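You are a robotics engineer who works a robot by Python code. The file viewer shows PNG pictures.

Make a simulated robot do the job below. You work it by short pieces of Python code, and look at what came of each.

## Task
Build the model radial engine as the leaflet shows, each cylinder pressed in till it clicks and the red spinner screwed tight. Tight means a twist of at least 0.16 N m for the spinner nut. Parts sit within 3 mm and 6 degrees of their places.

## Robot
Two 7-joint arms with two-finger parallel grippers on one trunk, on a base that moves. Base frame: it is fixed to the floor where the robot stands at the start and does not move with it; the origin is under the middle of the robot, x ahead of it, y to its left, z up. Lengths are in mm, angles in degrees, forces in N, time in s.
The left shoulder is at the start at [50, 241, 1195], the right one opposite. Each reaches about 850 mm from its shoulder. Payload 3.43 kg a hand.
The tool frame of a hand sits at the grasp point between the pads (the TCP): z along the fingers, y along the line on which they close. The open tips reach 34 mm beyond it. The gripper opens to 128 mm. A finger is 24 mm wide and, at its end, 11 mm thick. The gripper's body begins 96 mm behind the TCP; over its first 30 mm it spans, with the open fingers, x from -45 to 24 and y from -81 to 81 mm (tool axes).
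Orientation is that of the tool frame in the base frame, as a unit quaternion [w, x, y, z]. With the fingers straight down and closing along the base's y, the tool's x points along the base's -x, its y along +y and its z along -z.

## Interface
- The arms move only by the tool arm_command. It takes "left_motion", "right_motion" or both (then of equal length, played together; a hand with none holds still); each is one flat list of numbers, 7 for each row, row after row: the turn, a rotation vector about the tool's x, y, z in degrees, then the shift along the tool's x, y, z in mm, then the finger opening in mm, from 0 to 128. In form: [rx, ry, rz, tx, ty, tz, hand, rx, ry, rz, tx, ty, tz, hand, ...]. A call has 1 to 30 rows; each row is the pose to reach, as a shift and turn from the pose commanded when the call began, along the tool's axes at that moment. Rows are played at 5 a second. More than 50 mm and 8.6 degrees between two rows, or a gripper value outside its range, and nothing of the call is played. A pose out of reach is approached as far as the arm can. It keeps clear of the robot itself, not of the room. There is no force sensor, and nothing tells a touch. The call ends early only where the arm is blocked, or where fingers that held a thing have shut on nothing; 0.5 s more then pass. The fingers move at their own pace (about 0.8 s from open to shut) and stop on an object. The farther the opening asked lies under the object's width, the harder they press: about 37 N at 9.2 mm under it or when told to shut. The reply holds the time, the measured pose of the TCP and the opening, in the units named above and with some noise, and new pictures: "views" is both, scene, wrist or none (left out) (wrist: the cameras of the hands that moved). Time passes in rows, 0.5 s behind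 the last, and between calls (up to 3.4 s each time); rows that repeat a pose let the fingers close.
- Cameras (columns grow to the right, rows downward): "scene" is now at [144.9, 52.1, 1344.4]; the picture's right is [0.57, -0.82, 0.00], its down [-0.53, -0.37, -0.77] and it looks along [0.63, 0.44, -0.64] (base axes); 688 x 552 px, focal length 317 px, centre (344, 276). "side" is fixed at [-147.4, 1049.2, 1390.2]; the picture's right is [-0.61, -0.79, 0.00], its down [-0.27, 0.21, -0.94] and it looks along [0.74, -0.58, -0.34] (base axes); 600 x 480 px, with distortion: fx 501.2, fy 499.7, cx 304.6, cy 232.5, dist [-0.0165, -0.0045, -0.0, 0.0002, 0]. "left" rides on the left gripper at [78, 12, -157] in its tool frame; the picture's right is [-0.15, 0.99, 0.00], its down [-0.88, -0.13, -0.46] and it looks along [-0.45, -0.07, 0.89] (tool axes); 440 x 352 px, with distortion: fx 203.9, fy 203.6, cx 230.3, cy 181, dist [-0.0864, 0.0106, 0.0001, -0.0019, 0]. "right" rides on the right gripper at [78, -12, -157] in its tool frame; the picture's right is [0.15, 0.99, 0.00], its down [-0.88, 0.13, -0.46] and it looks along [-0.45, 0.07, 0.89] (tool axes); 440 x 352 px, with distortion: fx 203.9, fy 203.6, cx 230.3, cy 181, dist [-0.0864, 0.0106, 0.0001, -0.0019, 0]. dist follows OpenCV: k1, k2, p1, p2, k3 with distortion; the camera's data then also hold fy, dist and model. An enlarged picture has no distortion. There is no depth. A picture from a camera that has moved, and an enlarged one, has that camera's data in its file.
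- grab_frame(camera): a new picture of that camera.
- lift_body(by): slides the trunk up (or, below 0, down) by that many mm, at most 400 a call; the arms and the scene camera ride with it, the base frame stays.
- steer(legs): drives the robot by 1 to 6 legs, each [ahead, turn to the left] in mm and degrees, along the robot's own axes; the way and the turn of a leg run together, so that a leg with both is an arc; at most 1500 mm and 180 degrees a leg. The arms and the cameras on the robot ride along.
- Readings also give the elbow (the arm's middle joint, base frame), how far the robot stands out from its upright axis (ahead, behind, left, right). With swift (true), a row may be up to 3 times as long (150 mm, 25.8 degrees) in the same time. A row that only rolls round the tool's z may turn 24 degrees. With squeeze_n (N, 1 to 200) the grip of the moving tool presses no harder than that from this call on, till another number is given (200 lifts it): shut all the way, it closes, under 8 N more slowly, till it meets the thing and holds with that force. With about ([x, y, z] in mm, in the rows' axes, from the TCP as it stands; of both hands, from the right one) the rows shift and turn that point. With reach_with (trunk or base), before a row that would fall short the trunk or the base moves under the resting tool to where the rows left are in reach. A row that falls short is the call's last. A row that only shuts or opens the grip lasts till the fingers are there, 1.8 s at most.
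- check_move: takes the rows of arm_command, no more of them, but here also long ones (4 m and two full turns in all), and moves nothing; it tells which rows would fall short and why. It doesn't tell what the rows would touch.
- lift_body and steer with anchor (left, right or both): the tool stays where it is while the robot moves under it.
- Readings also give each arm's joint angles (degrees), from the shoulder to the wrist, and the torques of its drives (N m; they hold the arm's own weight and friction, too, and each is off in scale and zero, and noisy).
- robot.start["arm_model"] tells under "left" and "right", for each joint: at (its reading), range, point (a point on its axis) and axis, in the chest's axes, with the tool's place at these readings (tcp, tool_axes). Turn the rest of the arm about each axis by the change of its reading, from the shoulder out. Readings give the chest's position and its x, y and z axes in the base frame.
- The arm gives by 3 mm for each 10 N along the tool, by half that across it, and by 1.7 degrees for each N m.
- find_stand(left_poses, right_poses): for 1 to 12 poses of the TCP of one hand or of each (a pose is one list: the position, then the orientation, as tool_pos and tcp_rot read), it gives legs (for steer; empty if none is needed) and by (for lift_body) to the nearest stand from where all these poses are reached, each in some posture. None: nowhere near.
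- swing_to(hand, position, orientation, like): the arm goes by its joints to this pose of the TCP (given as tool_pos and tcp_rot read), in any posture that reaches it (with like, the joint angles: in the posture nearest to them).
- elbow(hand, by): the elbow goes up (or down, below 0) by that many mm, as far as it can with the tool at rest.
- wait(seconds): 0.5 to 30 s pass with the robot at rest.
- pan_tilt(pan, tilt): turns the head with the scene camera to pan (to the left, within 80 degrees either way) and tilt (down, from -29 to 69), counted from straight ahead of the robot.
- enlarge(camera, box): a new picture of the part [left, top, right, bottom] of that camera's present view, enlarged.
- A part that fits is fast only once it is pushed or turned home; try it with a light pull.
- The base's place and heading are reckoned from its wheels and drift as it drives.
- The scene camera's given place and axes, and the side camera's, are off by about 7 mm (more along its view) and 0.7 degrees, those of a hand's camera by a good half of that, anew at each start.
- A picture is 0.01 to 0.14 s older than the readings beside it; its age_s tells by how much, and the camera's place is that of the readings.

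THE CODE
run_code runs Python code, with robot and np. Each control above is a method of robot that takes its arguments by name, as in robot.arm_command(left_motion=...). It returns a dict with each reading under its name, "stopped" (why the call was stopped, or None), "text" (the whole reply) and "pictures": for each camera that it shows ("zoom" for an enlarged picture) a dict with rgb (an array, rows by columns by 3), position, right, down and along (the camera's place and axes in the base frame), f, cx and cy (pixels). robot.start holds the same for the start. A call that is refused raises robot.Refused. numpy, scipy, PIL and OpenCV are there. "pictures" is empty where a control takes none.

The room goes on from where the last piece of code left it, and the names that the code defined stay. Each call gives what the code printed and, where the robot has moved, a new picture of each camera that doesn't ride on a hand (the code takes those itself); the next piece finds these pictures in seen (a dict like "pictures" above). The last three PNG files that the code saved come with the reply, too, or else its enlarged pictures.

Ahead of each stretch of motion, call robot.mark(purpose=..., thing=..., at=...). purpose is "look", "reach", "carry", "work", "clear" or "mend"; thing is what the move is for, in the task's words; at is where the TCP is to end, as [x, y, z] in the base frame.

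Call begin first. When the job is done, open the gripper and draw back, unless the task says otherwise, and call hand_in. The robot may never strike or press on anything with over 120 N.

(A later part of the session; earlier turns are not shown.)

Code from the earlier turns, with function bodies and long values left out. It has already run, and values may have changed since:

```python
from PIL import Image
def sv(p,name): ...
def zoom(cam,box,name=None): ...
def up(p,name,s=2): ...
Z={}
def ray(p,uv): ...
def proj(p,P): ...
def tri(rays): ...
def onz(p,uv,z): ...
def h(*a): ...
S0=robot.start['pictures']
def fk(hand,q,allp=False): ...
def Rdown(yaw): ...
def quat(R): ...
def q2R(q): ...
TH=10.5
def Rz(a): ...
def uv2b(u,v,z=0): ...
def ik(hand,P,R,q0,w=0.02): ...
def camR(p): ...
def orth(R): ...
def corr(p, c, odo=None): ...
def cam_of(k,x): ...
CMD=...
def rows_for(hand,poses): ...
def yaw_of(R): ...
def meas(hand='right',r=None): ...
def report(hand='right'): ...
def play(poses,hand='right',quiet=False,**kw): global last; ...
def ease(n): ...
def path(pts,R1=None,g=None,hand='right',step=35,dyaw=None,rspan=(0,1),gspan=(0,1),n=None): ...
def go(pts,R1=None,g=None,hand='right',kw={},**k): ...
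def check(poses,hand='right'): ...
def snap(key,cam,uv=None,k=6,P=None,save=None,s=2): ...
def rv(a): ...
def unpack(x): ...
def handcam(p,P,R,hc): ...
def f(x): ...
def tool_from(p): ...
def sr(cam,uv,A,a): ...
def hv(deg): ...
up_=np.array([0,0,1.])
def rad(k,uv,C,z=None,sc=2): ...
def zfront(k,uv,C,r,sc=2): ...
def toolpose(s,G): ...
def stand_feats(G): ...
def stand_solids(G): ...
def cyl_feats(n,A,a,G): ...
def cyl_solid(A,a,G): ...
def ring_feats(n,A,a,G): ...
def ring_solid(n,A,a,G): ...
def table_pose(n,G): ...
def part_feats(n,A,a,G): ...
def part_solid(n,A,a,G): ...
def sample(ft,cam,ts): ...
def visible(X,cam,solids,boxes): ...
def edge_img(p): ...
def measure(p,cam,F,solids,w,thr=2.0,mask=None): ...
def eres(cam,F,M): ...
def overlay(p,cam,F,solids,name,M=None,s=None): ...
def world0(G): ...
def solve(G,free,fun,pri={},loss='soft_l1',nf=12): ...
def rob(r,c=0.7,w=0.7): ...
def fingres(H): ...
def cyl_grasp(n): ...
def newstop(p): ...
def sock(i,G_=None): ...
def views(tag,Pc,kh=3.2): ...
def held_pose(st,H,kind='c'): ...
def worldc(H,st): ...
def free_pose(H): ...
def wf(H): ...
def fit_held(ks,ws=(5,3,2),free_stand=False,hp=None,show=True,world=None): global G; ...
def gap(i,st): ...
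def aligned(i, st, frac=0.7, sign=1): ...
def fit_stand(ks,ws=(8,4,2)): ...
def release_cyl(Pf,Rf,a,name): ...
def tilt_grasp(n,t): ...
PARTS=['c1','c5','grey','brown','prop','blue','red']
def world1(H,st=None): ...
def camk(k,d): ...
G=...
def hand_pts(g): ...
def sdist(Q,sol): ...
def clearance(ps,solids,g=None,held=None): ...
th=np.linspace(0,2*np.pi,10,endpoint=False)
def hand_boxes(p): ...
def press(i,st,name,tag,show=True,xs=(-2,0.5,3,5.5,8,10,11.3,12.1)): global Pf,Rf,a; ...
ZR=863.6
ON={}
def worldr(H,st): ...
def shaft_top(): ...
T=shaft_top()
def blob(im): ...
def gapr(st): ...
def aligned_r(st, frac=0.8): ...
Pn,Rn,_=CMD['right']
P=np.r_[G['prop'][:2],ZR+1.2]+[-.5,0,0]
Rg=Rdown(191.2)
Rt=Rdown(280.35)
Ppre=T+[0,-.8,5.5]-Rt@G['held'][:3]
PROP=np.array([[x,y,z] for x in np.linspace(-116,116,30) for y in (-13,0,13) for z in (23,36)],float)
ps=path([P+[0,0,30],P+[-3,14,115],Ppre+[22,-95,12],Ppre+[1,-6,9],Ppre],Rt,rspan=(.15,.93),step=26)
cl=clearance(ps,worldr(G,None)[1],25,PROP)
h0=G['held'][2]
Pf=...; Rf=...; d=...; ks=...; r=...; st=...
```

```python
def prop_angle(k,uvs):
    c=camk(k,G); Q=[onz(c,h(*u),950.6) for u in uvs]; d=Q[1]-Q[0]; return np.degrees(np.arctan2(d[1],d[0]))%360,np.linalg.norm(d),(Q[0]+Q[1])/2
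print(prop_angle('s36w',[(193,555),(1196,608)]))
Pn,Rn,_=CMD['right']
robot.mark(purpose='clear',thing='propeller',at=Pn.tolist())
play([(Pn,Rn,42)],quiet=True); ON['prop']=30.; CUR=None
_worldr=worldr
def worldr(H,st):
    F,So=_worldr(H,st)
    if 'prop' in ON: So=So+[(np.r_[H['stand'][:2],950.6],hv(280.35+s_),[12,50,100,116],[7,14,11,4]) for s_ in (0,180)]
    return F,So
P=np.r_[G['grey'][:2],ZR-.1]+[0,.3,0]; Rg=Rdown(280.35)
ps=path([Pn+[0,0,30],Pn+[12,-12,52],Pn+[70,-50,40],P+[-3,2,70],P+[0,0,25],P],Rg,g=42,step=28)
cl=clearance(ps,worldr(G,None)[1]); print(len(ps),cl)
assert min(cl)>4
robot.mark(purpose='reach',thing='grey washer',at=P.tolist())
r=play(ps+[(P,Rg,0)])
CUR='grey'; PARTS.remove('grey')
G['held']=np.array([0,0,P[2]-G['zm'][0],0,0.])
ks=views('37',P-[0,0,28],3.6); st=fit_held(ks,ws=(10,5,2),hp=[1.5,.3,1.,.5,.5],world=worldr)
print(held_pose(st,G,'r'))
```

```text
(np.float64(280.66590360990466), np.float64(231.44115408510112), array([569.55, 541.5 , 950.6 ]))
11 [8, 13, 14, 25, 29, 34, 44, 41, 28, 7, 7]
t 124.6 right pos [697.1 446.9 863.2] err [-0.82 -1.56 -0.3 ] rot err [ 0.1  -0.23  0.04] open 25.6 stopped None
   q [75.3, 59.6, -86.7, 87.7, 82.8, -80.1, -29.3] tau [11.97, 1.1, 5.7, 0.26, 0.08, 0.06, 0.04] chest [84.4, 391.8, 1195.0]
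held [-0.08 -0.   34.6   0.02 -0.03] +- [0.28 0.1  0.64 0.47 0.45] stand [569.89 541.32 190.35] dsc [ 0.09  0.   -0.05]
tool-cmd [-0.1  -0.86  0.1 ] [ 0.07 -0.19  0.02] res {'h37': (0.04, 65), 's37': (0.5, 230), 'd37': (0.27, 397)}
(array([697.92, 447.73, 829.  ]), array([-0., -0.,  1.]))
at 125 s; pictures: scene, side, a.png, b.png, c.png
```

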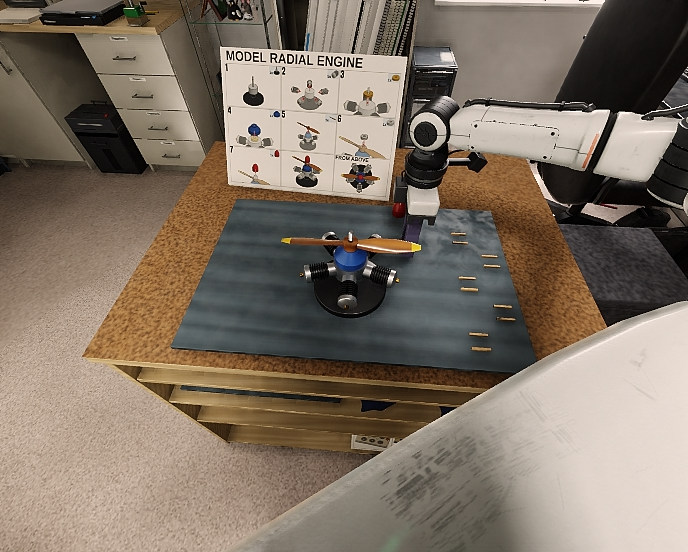

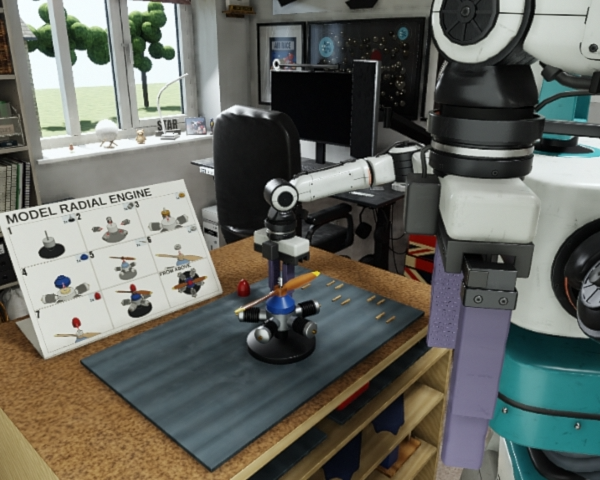

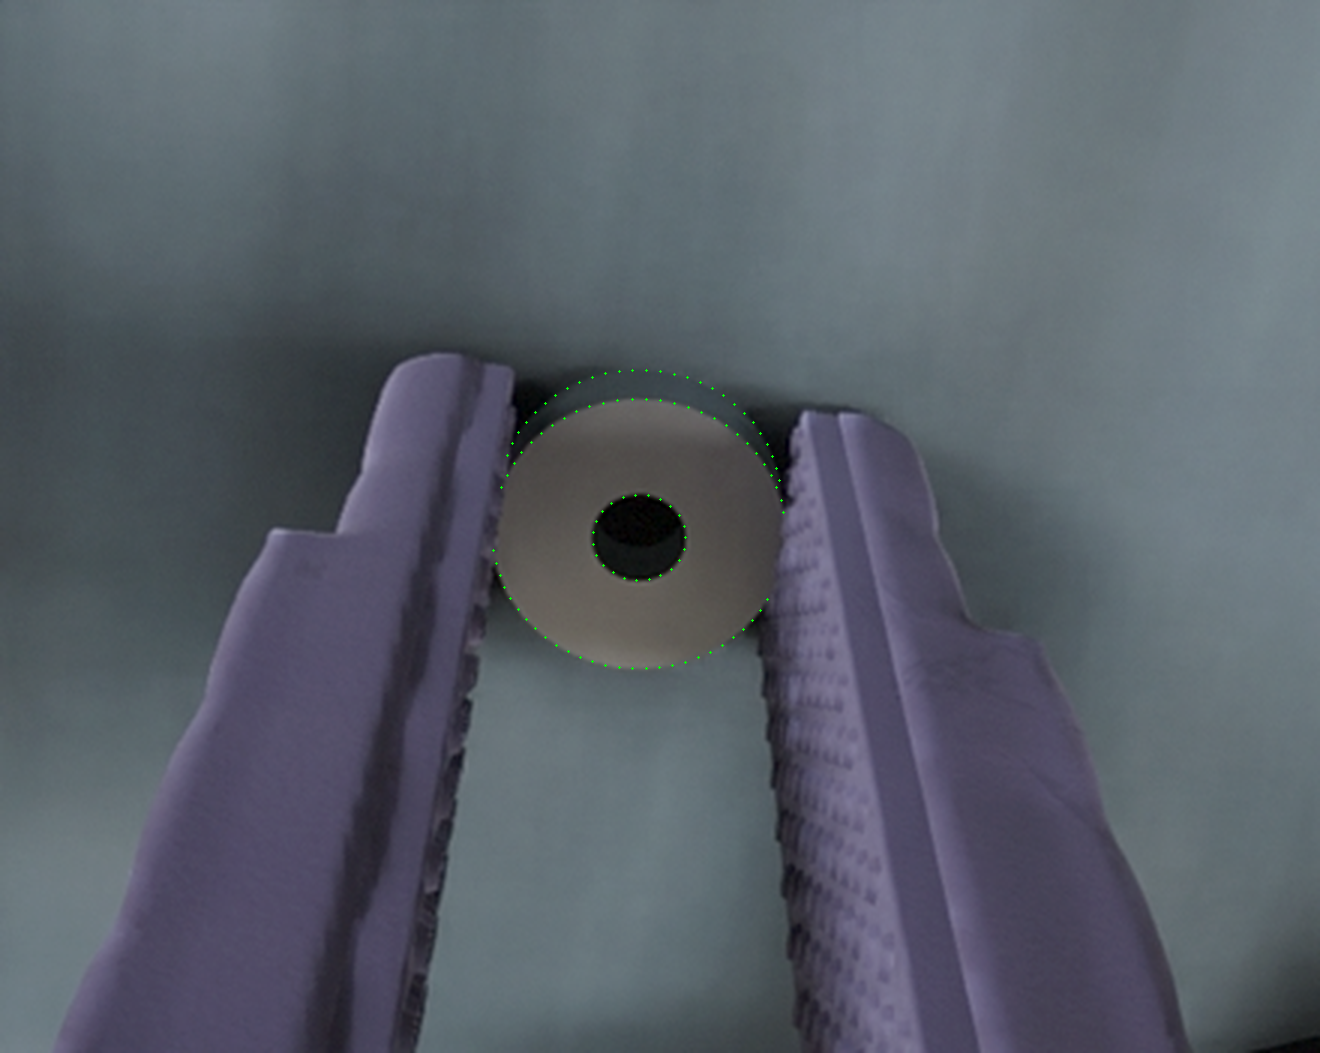

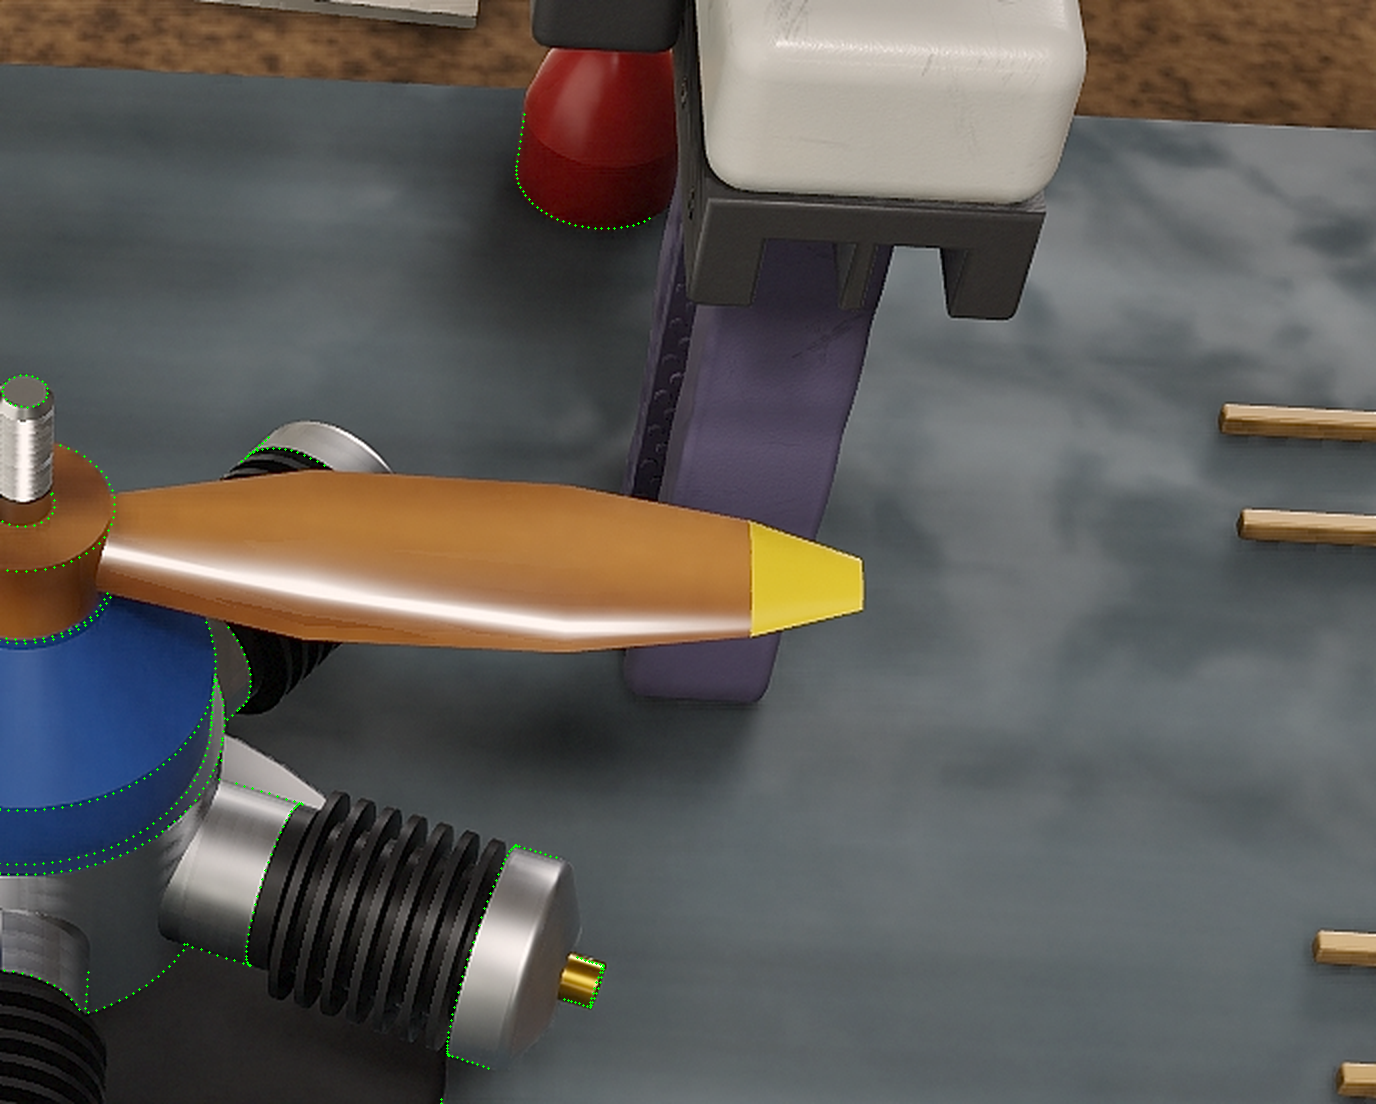

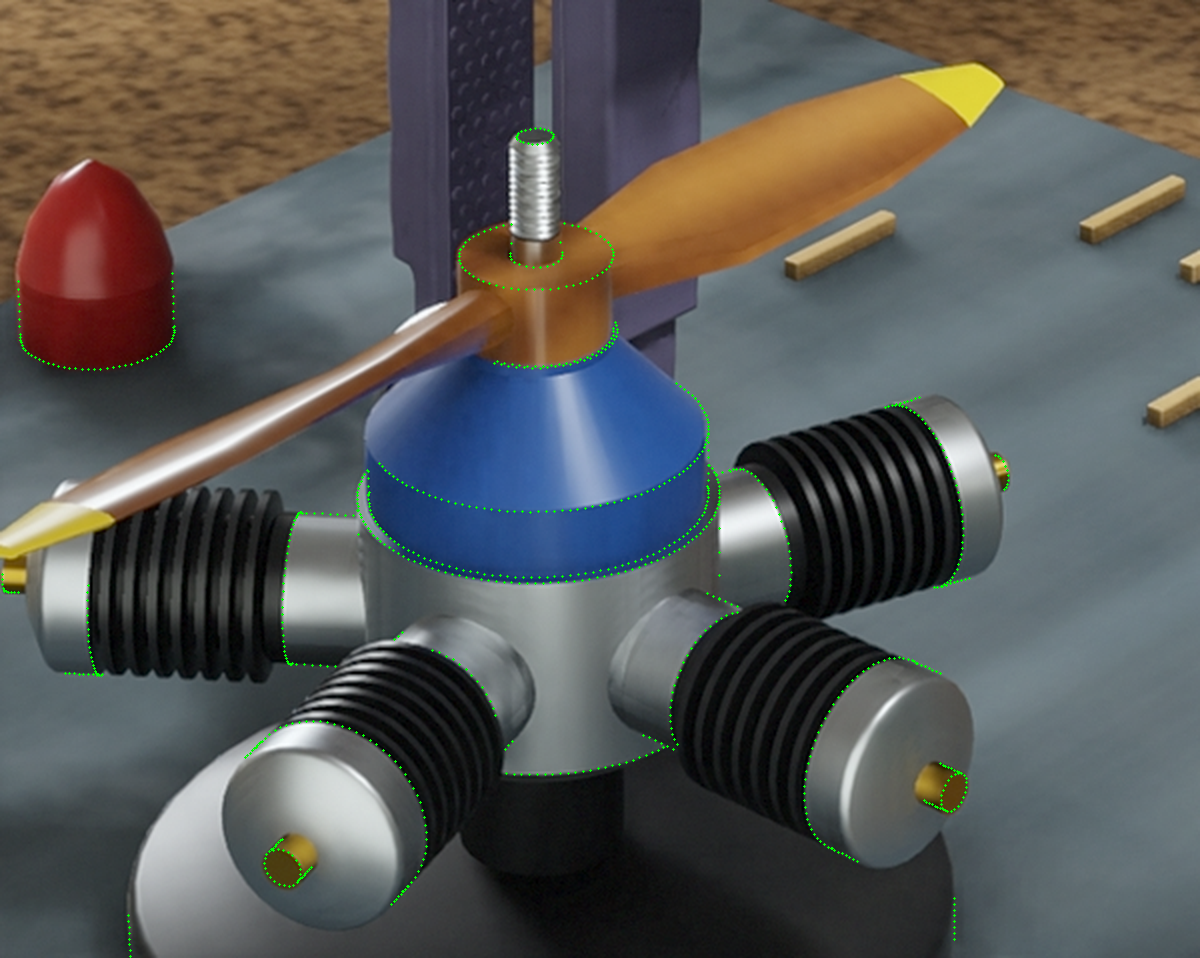

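```python
Rt=Rdown(335); Ppre=T+[0.3,-.8,5.5]-Rt@G['held'][:3]
ps=path([P+[0,0,30],P+[-14,10,112],Ppre+[42,-30,12],Ppre+[4,-3,9],Ppre],Rt,rspan=(.2,.9),step=27)
cl=clearance(ps,worldr(G,None)[1],26,np.array([[14*np.cos(t),14*np.sin(t),35] for t in th]+[[0,0,35]])); print(len(ps),cl); assert min(cl[:-1])>9
robot.mark(purpose='carry',thing='grey washer',at=(Ppre-[0,0,26.5]).tolist())
r=play(ps)
if not r['stopped']:
    ks=views('38',T,3.0); st=fit_held(ks,ws=(10,5,2),hp=[.5,.3,.7,.5,.7],world=worldr); gapr(st)
```

```text
12 [18, 26, 45, 46, 50, 51, 41, 36, 33, 17, 12, 5]
t 127.4 right pos [ 570.3  539.2 1017.3] err [ 0.03 -1.28 -1.42] rot err [-0.36 -0.04 -0.07] open 25.5 stopped None
   q [90.9, 46.7, -80.8, 102.6, 92.8, -99.9, -56.1] tau [12.63, -0.53, 6.15, -0.2, 0.06, 0.12, 0.06] chest [84.0, 391.1, 1195.8]
held [-0.26 -0.2  34.89 -0.11  0.2 ] +- [0.15 0.1  0.31 0.39 0.37] stand [569.89 541.32 190.35] dsc [ 0.08 -0.05  0.  ]
tool-cmd [-0.77  0.73 -0.64] [-0.24 -0.06 -0.02] res {'h38': (0.34, 237), 's38': (0.43, 346), 'd38': (0.29, 299)}
bottom centre from shaft tip [-0.51  0.03  4.57] tilt [-0.2   0.42]
at 127 s; pictures: scene, side, a.png, b.png, c.png
```

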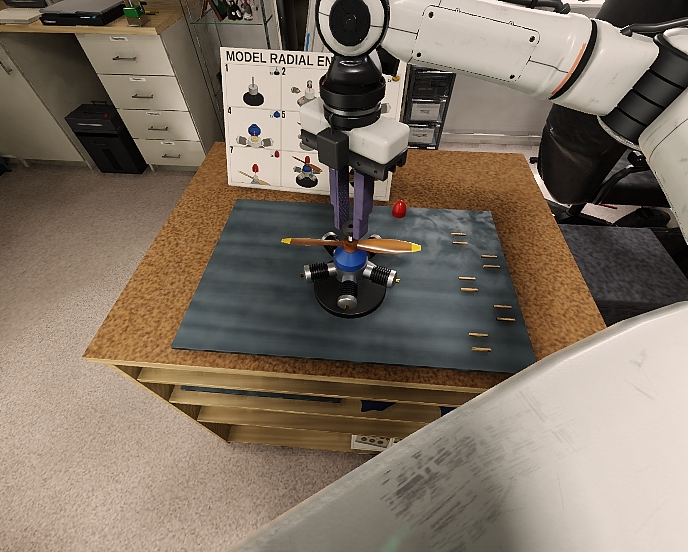

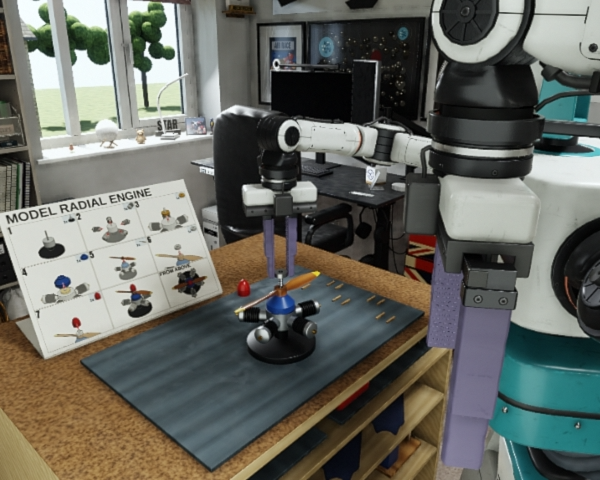

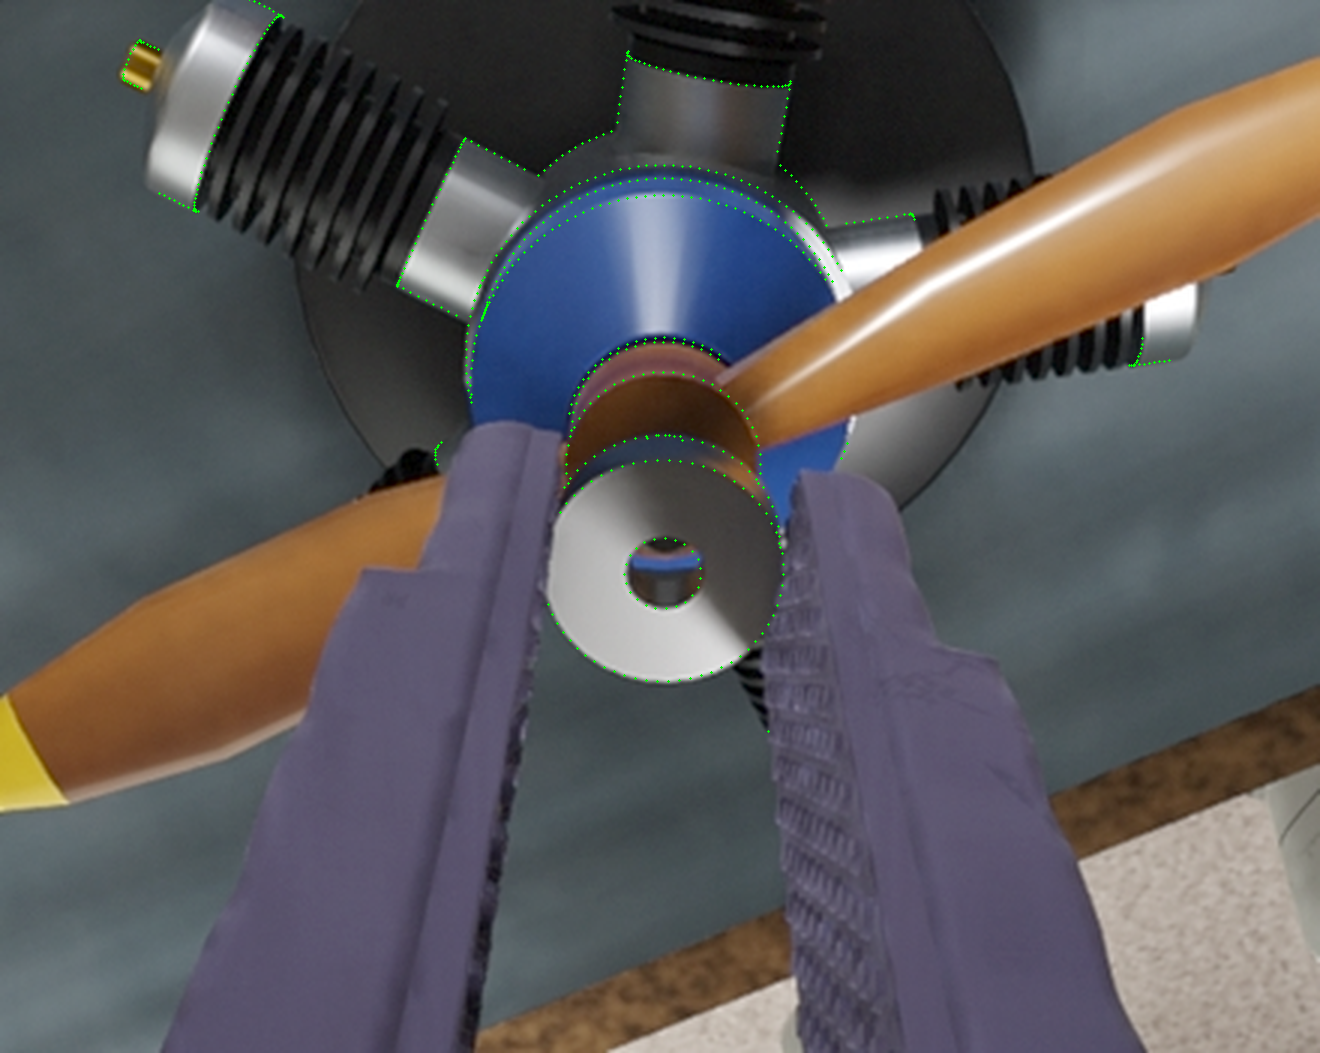

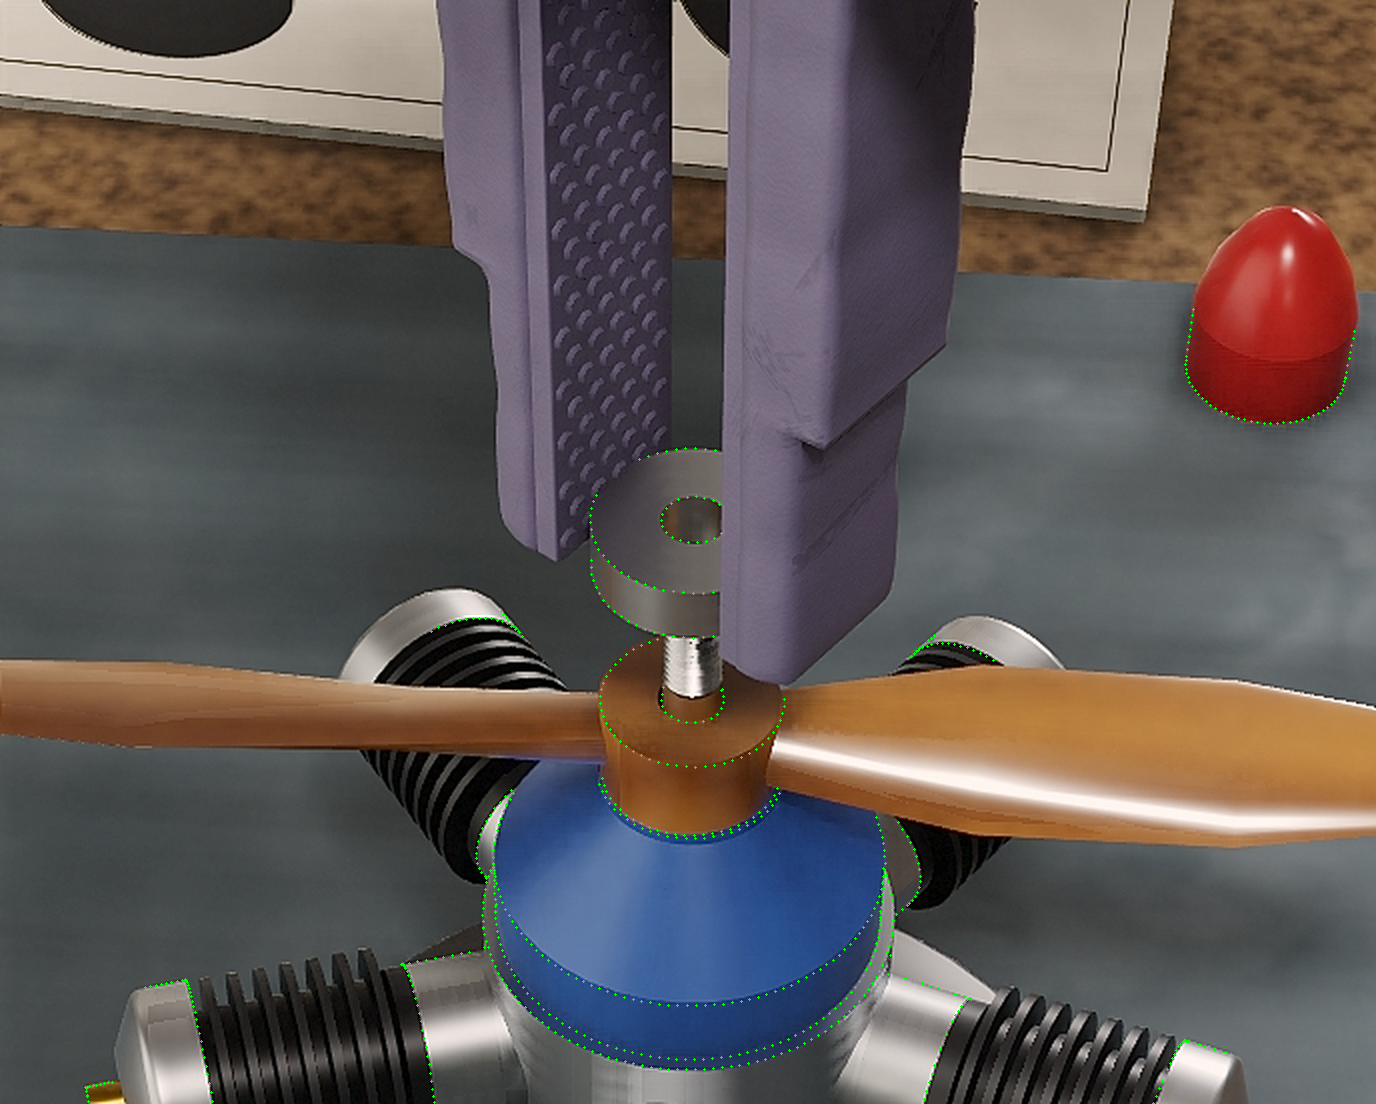

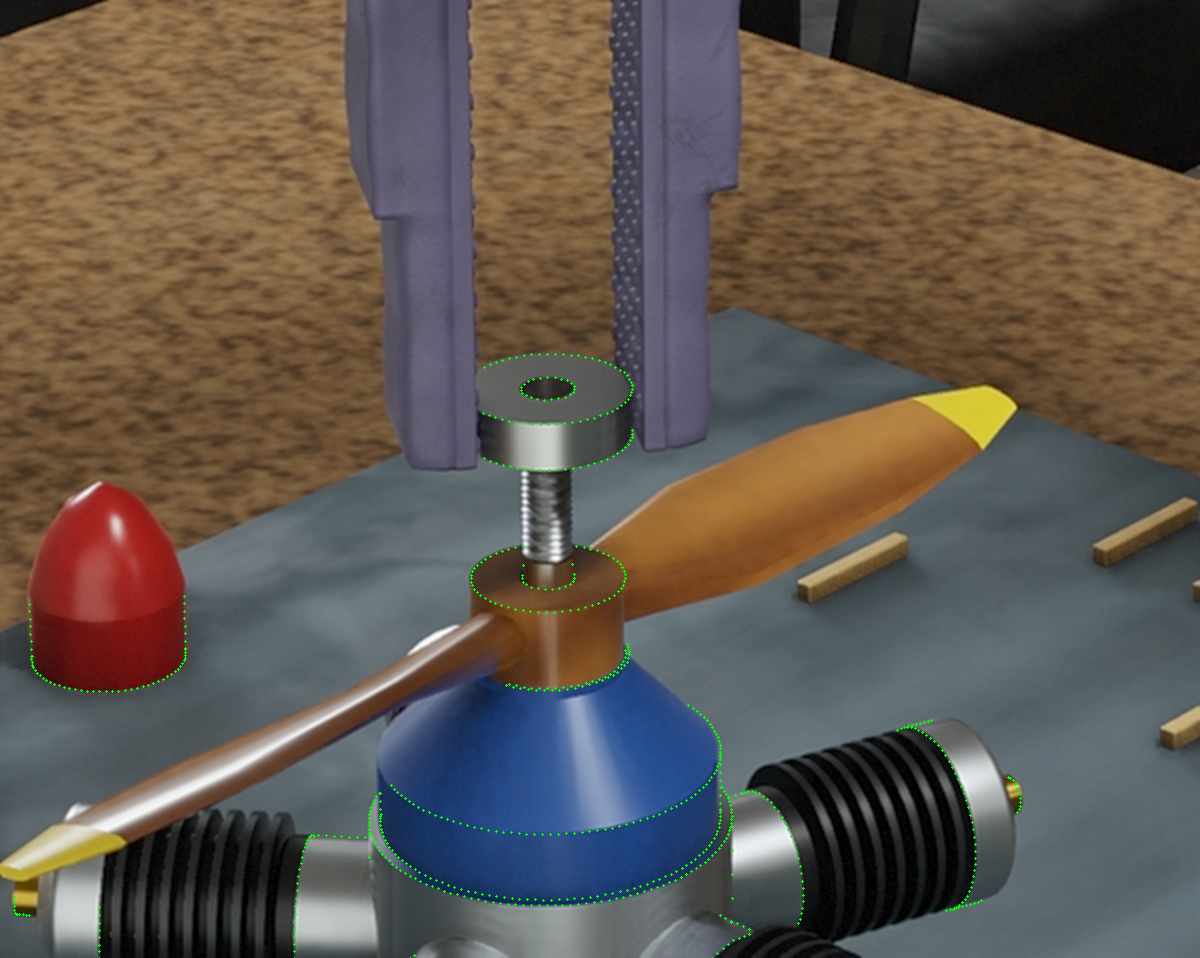

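```python
Pf,Rf=aligned_r(st,.5); h0=G['held'][2]
r=play([(Pf-up_*x,Rf,0) for x in (-2,0,2,4,5.5)])
ks=views('39',T-[0,0,10],3.0); st=fit_held(ks,ws=(8,4,2),hp=[.4,.3,.5,.5,.7],world=worldr,show=False); d=gapr(st)
if not r['stopped'] and d[2]<-4.5 and abs(G['held'][2]-h0)<.7:
    Pf,Rf=aligned_r(st,0)
    r=go([Pf-up_*21.5],step=5)
    ks=views('40',T-[0,0,15],3.0); st=fit_held(ks,ws=(8,4,2),hp=[.4,.3,.5,.5,.7],world=worldr,show=False); d=gapr(st)
    up(Z['d40'],'a.png')
    # thread close-ups from the earlier pictures
    def crop(k,Pc,w,s):
        u,v=proj(camk(k,G),Pc)[0]; return Image.fromarray(Z[k]['rgb']).crop((int(u-w/2),int(v-w*.7),int(u+w/2),int(v+w*.7))).resize((w*s,int(w*1.4*s)),Image.BICUBIC)
    ims=[crop(k,T-[0,0,9],50,8) for k in ('d8','sc_stand','s2_stand')]
    W=Image.new('RGB',(1200,560)); [W.paste(im,(400*i,0)) for i,im in enumerate(ims)]; W.save('b.png')
```

```text
t 128.9 right pos [ 570.8  539.7 1006.6] err [-0.04 -0.62 -2.04] rot err [-0.1  -0.12  0.04] open 25.5 stopped None
   q [89.6, 47.4, -81.0, 103.2, 91.8, -98.4, -56.4] tau [13.14, -1.11, 5.6, -0.32, 0.03, 0.1, 0.03] chest [84.0, 391.1, 1195.8]
held [-0.22 -0.18 34.89 -0.12  0.23] +- [0.14 0.1  0.28 0.39 0.37] stand [569.89 541.32 190.35] dsc [ 0.05 -0.01 -0.08]
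tool-cmd [-0.26  0.27 -1.14] [ 0.03 -0.04 -0.02] res {'h39': (0.3, 228), 's39': (0.28, 377), 'd39': (0.27, 343)}
bottom centre from shaft tip [ 0.53 -0.33 -6.  ] tilt [-0.1  -0.03]
t 130.1 right pos [569.7 539.4 992.5] err [-0.61 -1.25 -0.64] rot err [-0.1  -0.12  0.04] open 25.5 stopped None
   q [88.0, 47.5, -81.6, 103.4, 90.3, -96.9, -56.4] tau [12.89, -0.35, 5.78, -0.14, 0.09, 0.18, 0.05] chest [83.9, 391.0, 1195.8]
held [-0.33 -0.14 35.05 -0.17  0.04] +- [0.14 0.11 0.28 0.4  0.46] stand [569.89 541.32 190.35] dsc [ 0.17  0.01 -0.02]
tool-cmd [ 0.01  0.68 -0.5 ] [ 0.02 -0.06 -0.01] res {'h40': (0.34, 226), 's40': (0.31, 381), 'd40': (0.26, 324)}
bottom centre from shaft tip [  0.16   0.4  -21.02] tilt [ 0.08 -0.06]
at 130 s; pictures: scene, side, a.png, b.png
```

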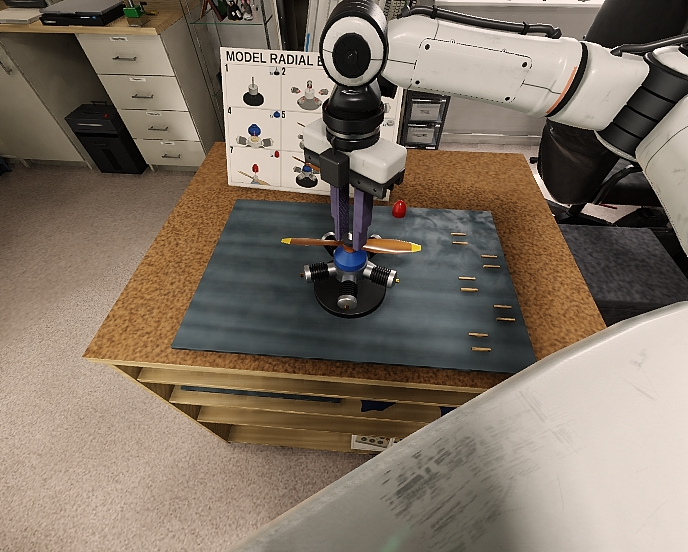

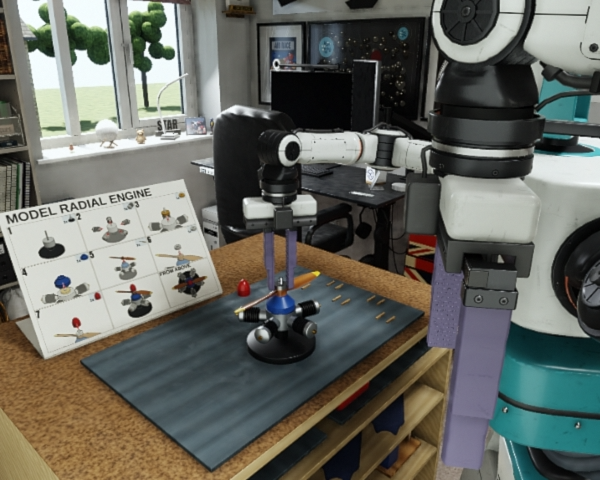

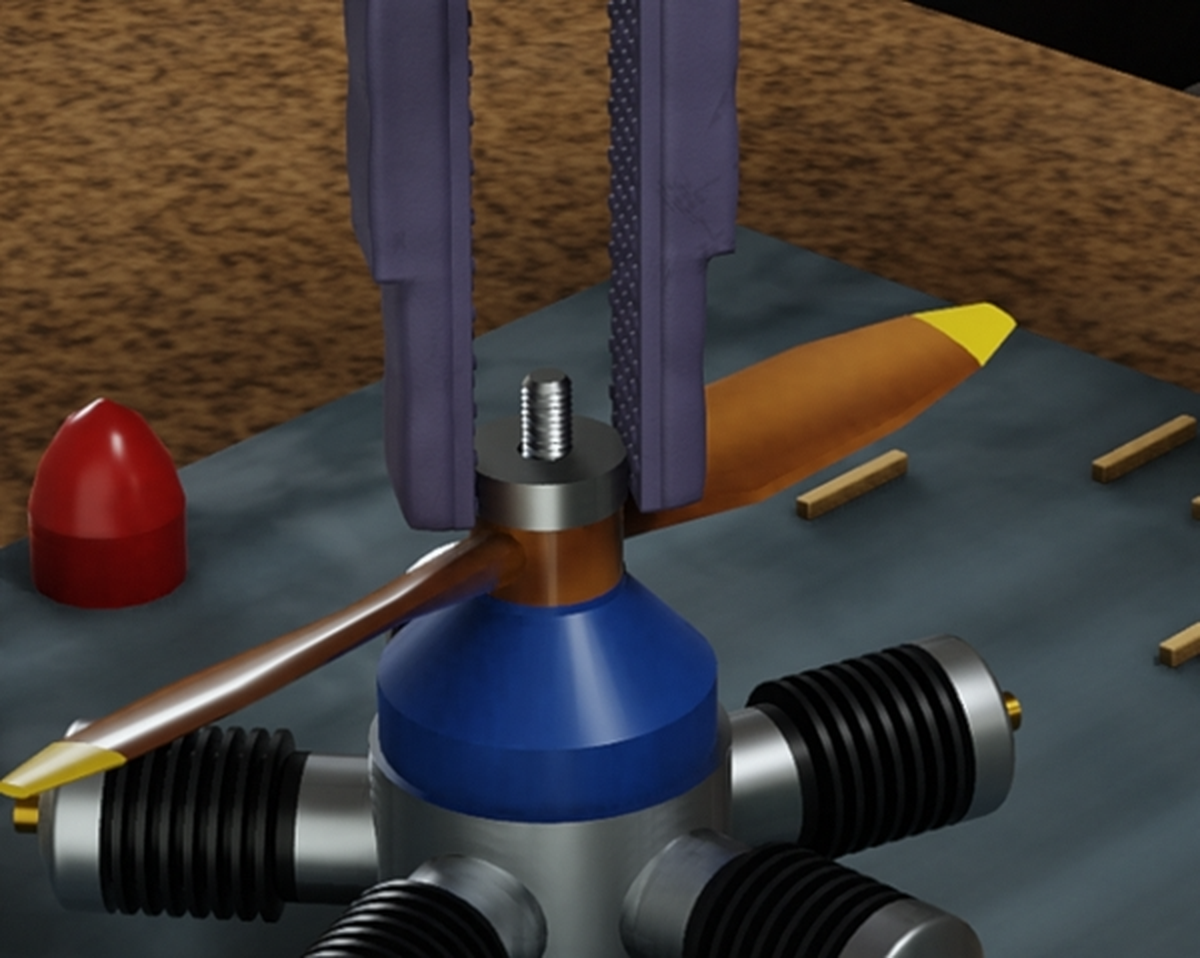

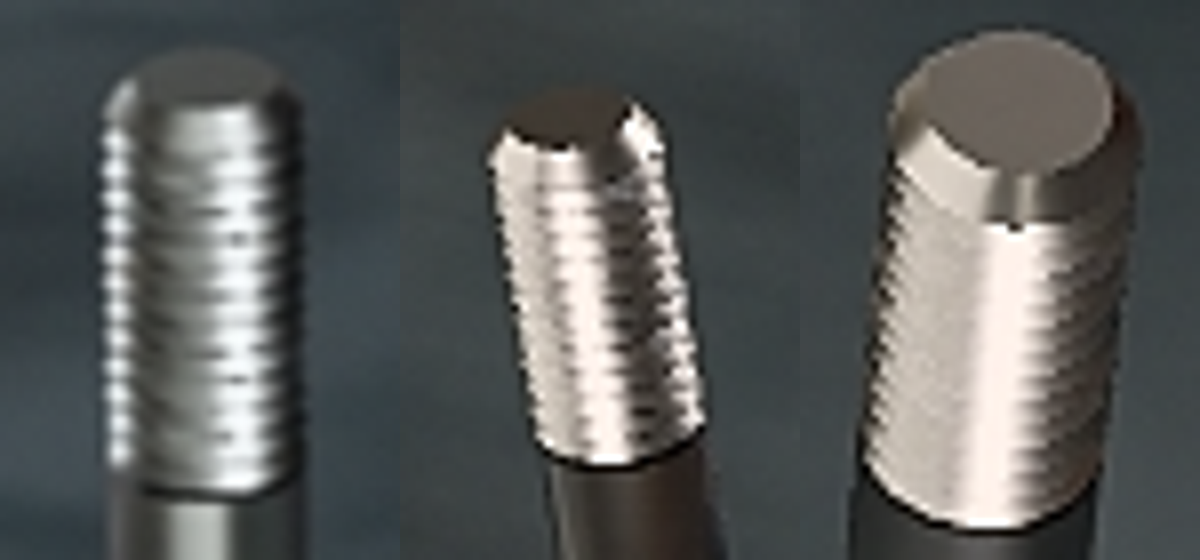

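```python
p0=corr(S0['scene'],G['sc'],G['odo']); p1=corr(seen['scene'],G['sc'],G['odo2']); p2=corr(S0['side'],G['si'],G['odo'])
Ltop=tri([ray(p0,(379,127)),ray(p1,(405,58)),ray(p2,(184,179))]); Lbot=tri([ray(p0,(353,229)),ray(p1,(388,201)),ray(p2,(222,293))])
print(Rz(-TH)@Ltop[0],Ltop[1],Rz(-TH)@Lbot[0],Lbot[1])
nl=np.cross(hv(100.4),Ltop[0]-Lbot[0]); nl/=-np.linalg.norm(nl)
CAMP=np.array([[x,y,z] for x in (55,108) for y in (-36,12) for z in (-195,-140)],float)
def leaf_clear(ps): return [round(float(((P+np.vstack([hand_pts(50),CAMP])@R.T-Lbot[0])@nl).min())) for P,R,g in ps]
Pn,Rn,_=CMD['right']
robot.mark(purpose='clear',thing='grey washer',at=Pn.tolist())
play([(Pn,Rn,36)],quiet=True); ON['grey']=44.; CUR=None
P=np.r_[G['red'][:2],ZR+.6]+[-.3,.3,0]; Rg=Rdown(335)
ps=path([Pn+[0,0,20],Pn+[16,-4,38],Pn+[100,-25,25],P+[-12,3,75],P+[0,0,40],P],Rg,g=48,gspan=(.1,.4),step=30)
cl=clearance(ps,worldr(G,None)[1]); print(len(ps),cl,leaf_clear(ps)); check(ps)
assert min(cl[1:])>3 and min(leaf_clear(ps))>8
robot.mark(purpose='reach',thing='red spinner',at=P.tolist())
r=play(ps+[(P,Rg,0)],squeeze_n=15)
CUR='red'; PARTS.remove('red')
G['held']=np.array([0,0,P[2]-G['zm'][0],0,0.])
ks=views('41',P-[0,0,20],3.6); st=fit_held(ks,ws=(10,5,2),hp=[1.5,.3,1.,.3,.3],world=worldr)
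print(held_pose(st,G,'r'))
```

```text
[1080.49  339.21 1088.79] [3.76, 3.81, 1.8] [936.23 351.94 824.87] [3.13, 1.67, 1.64]
13 [4, 15, 22, 34, 48, 70, 80, 84, 58, 37, 15, 8, 8] [285, 291, 270, 241, 211, 181, 148, 115, 85, 60, 38, 27, 23]
every row is in reach
t 135.2 right pos [807.8 481.2 864. ] err [-0.55 -1.4  -0.2 ] rot err [-0.1  -0.45  0.04] open 31.2 stopped None
   q [76.9, 40.0, -82.1, 44.4, 83.0, -82.3, -108.1] tau [16.01, 0.63, 3.56, 0.43, 0.02, 0.12, 0.06] chest [83.6, 392.7, 1196.2]
held [-0.37 -0.16 34.76 -0.05  0.  ] +- [0.19 0.11 0.5  0.29 0.3 ] stand [569.89 541.32 190.35] dsc [-0.06 -0.41 -0.11]
tool-cmd [-0.07 -0.41 -0.02] [-0.04 -0.31  0.  ] res {'h41': (0.48, 39), 's41': (0.26, 136), 'd41': (0.48, 277)}
(array([808.2 , 482.47, 829.42]), array([-0.,  0.,  1.]))
at 135 s; pictures: scene, side, a.png, b.png, c.png
```

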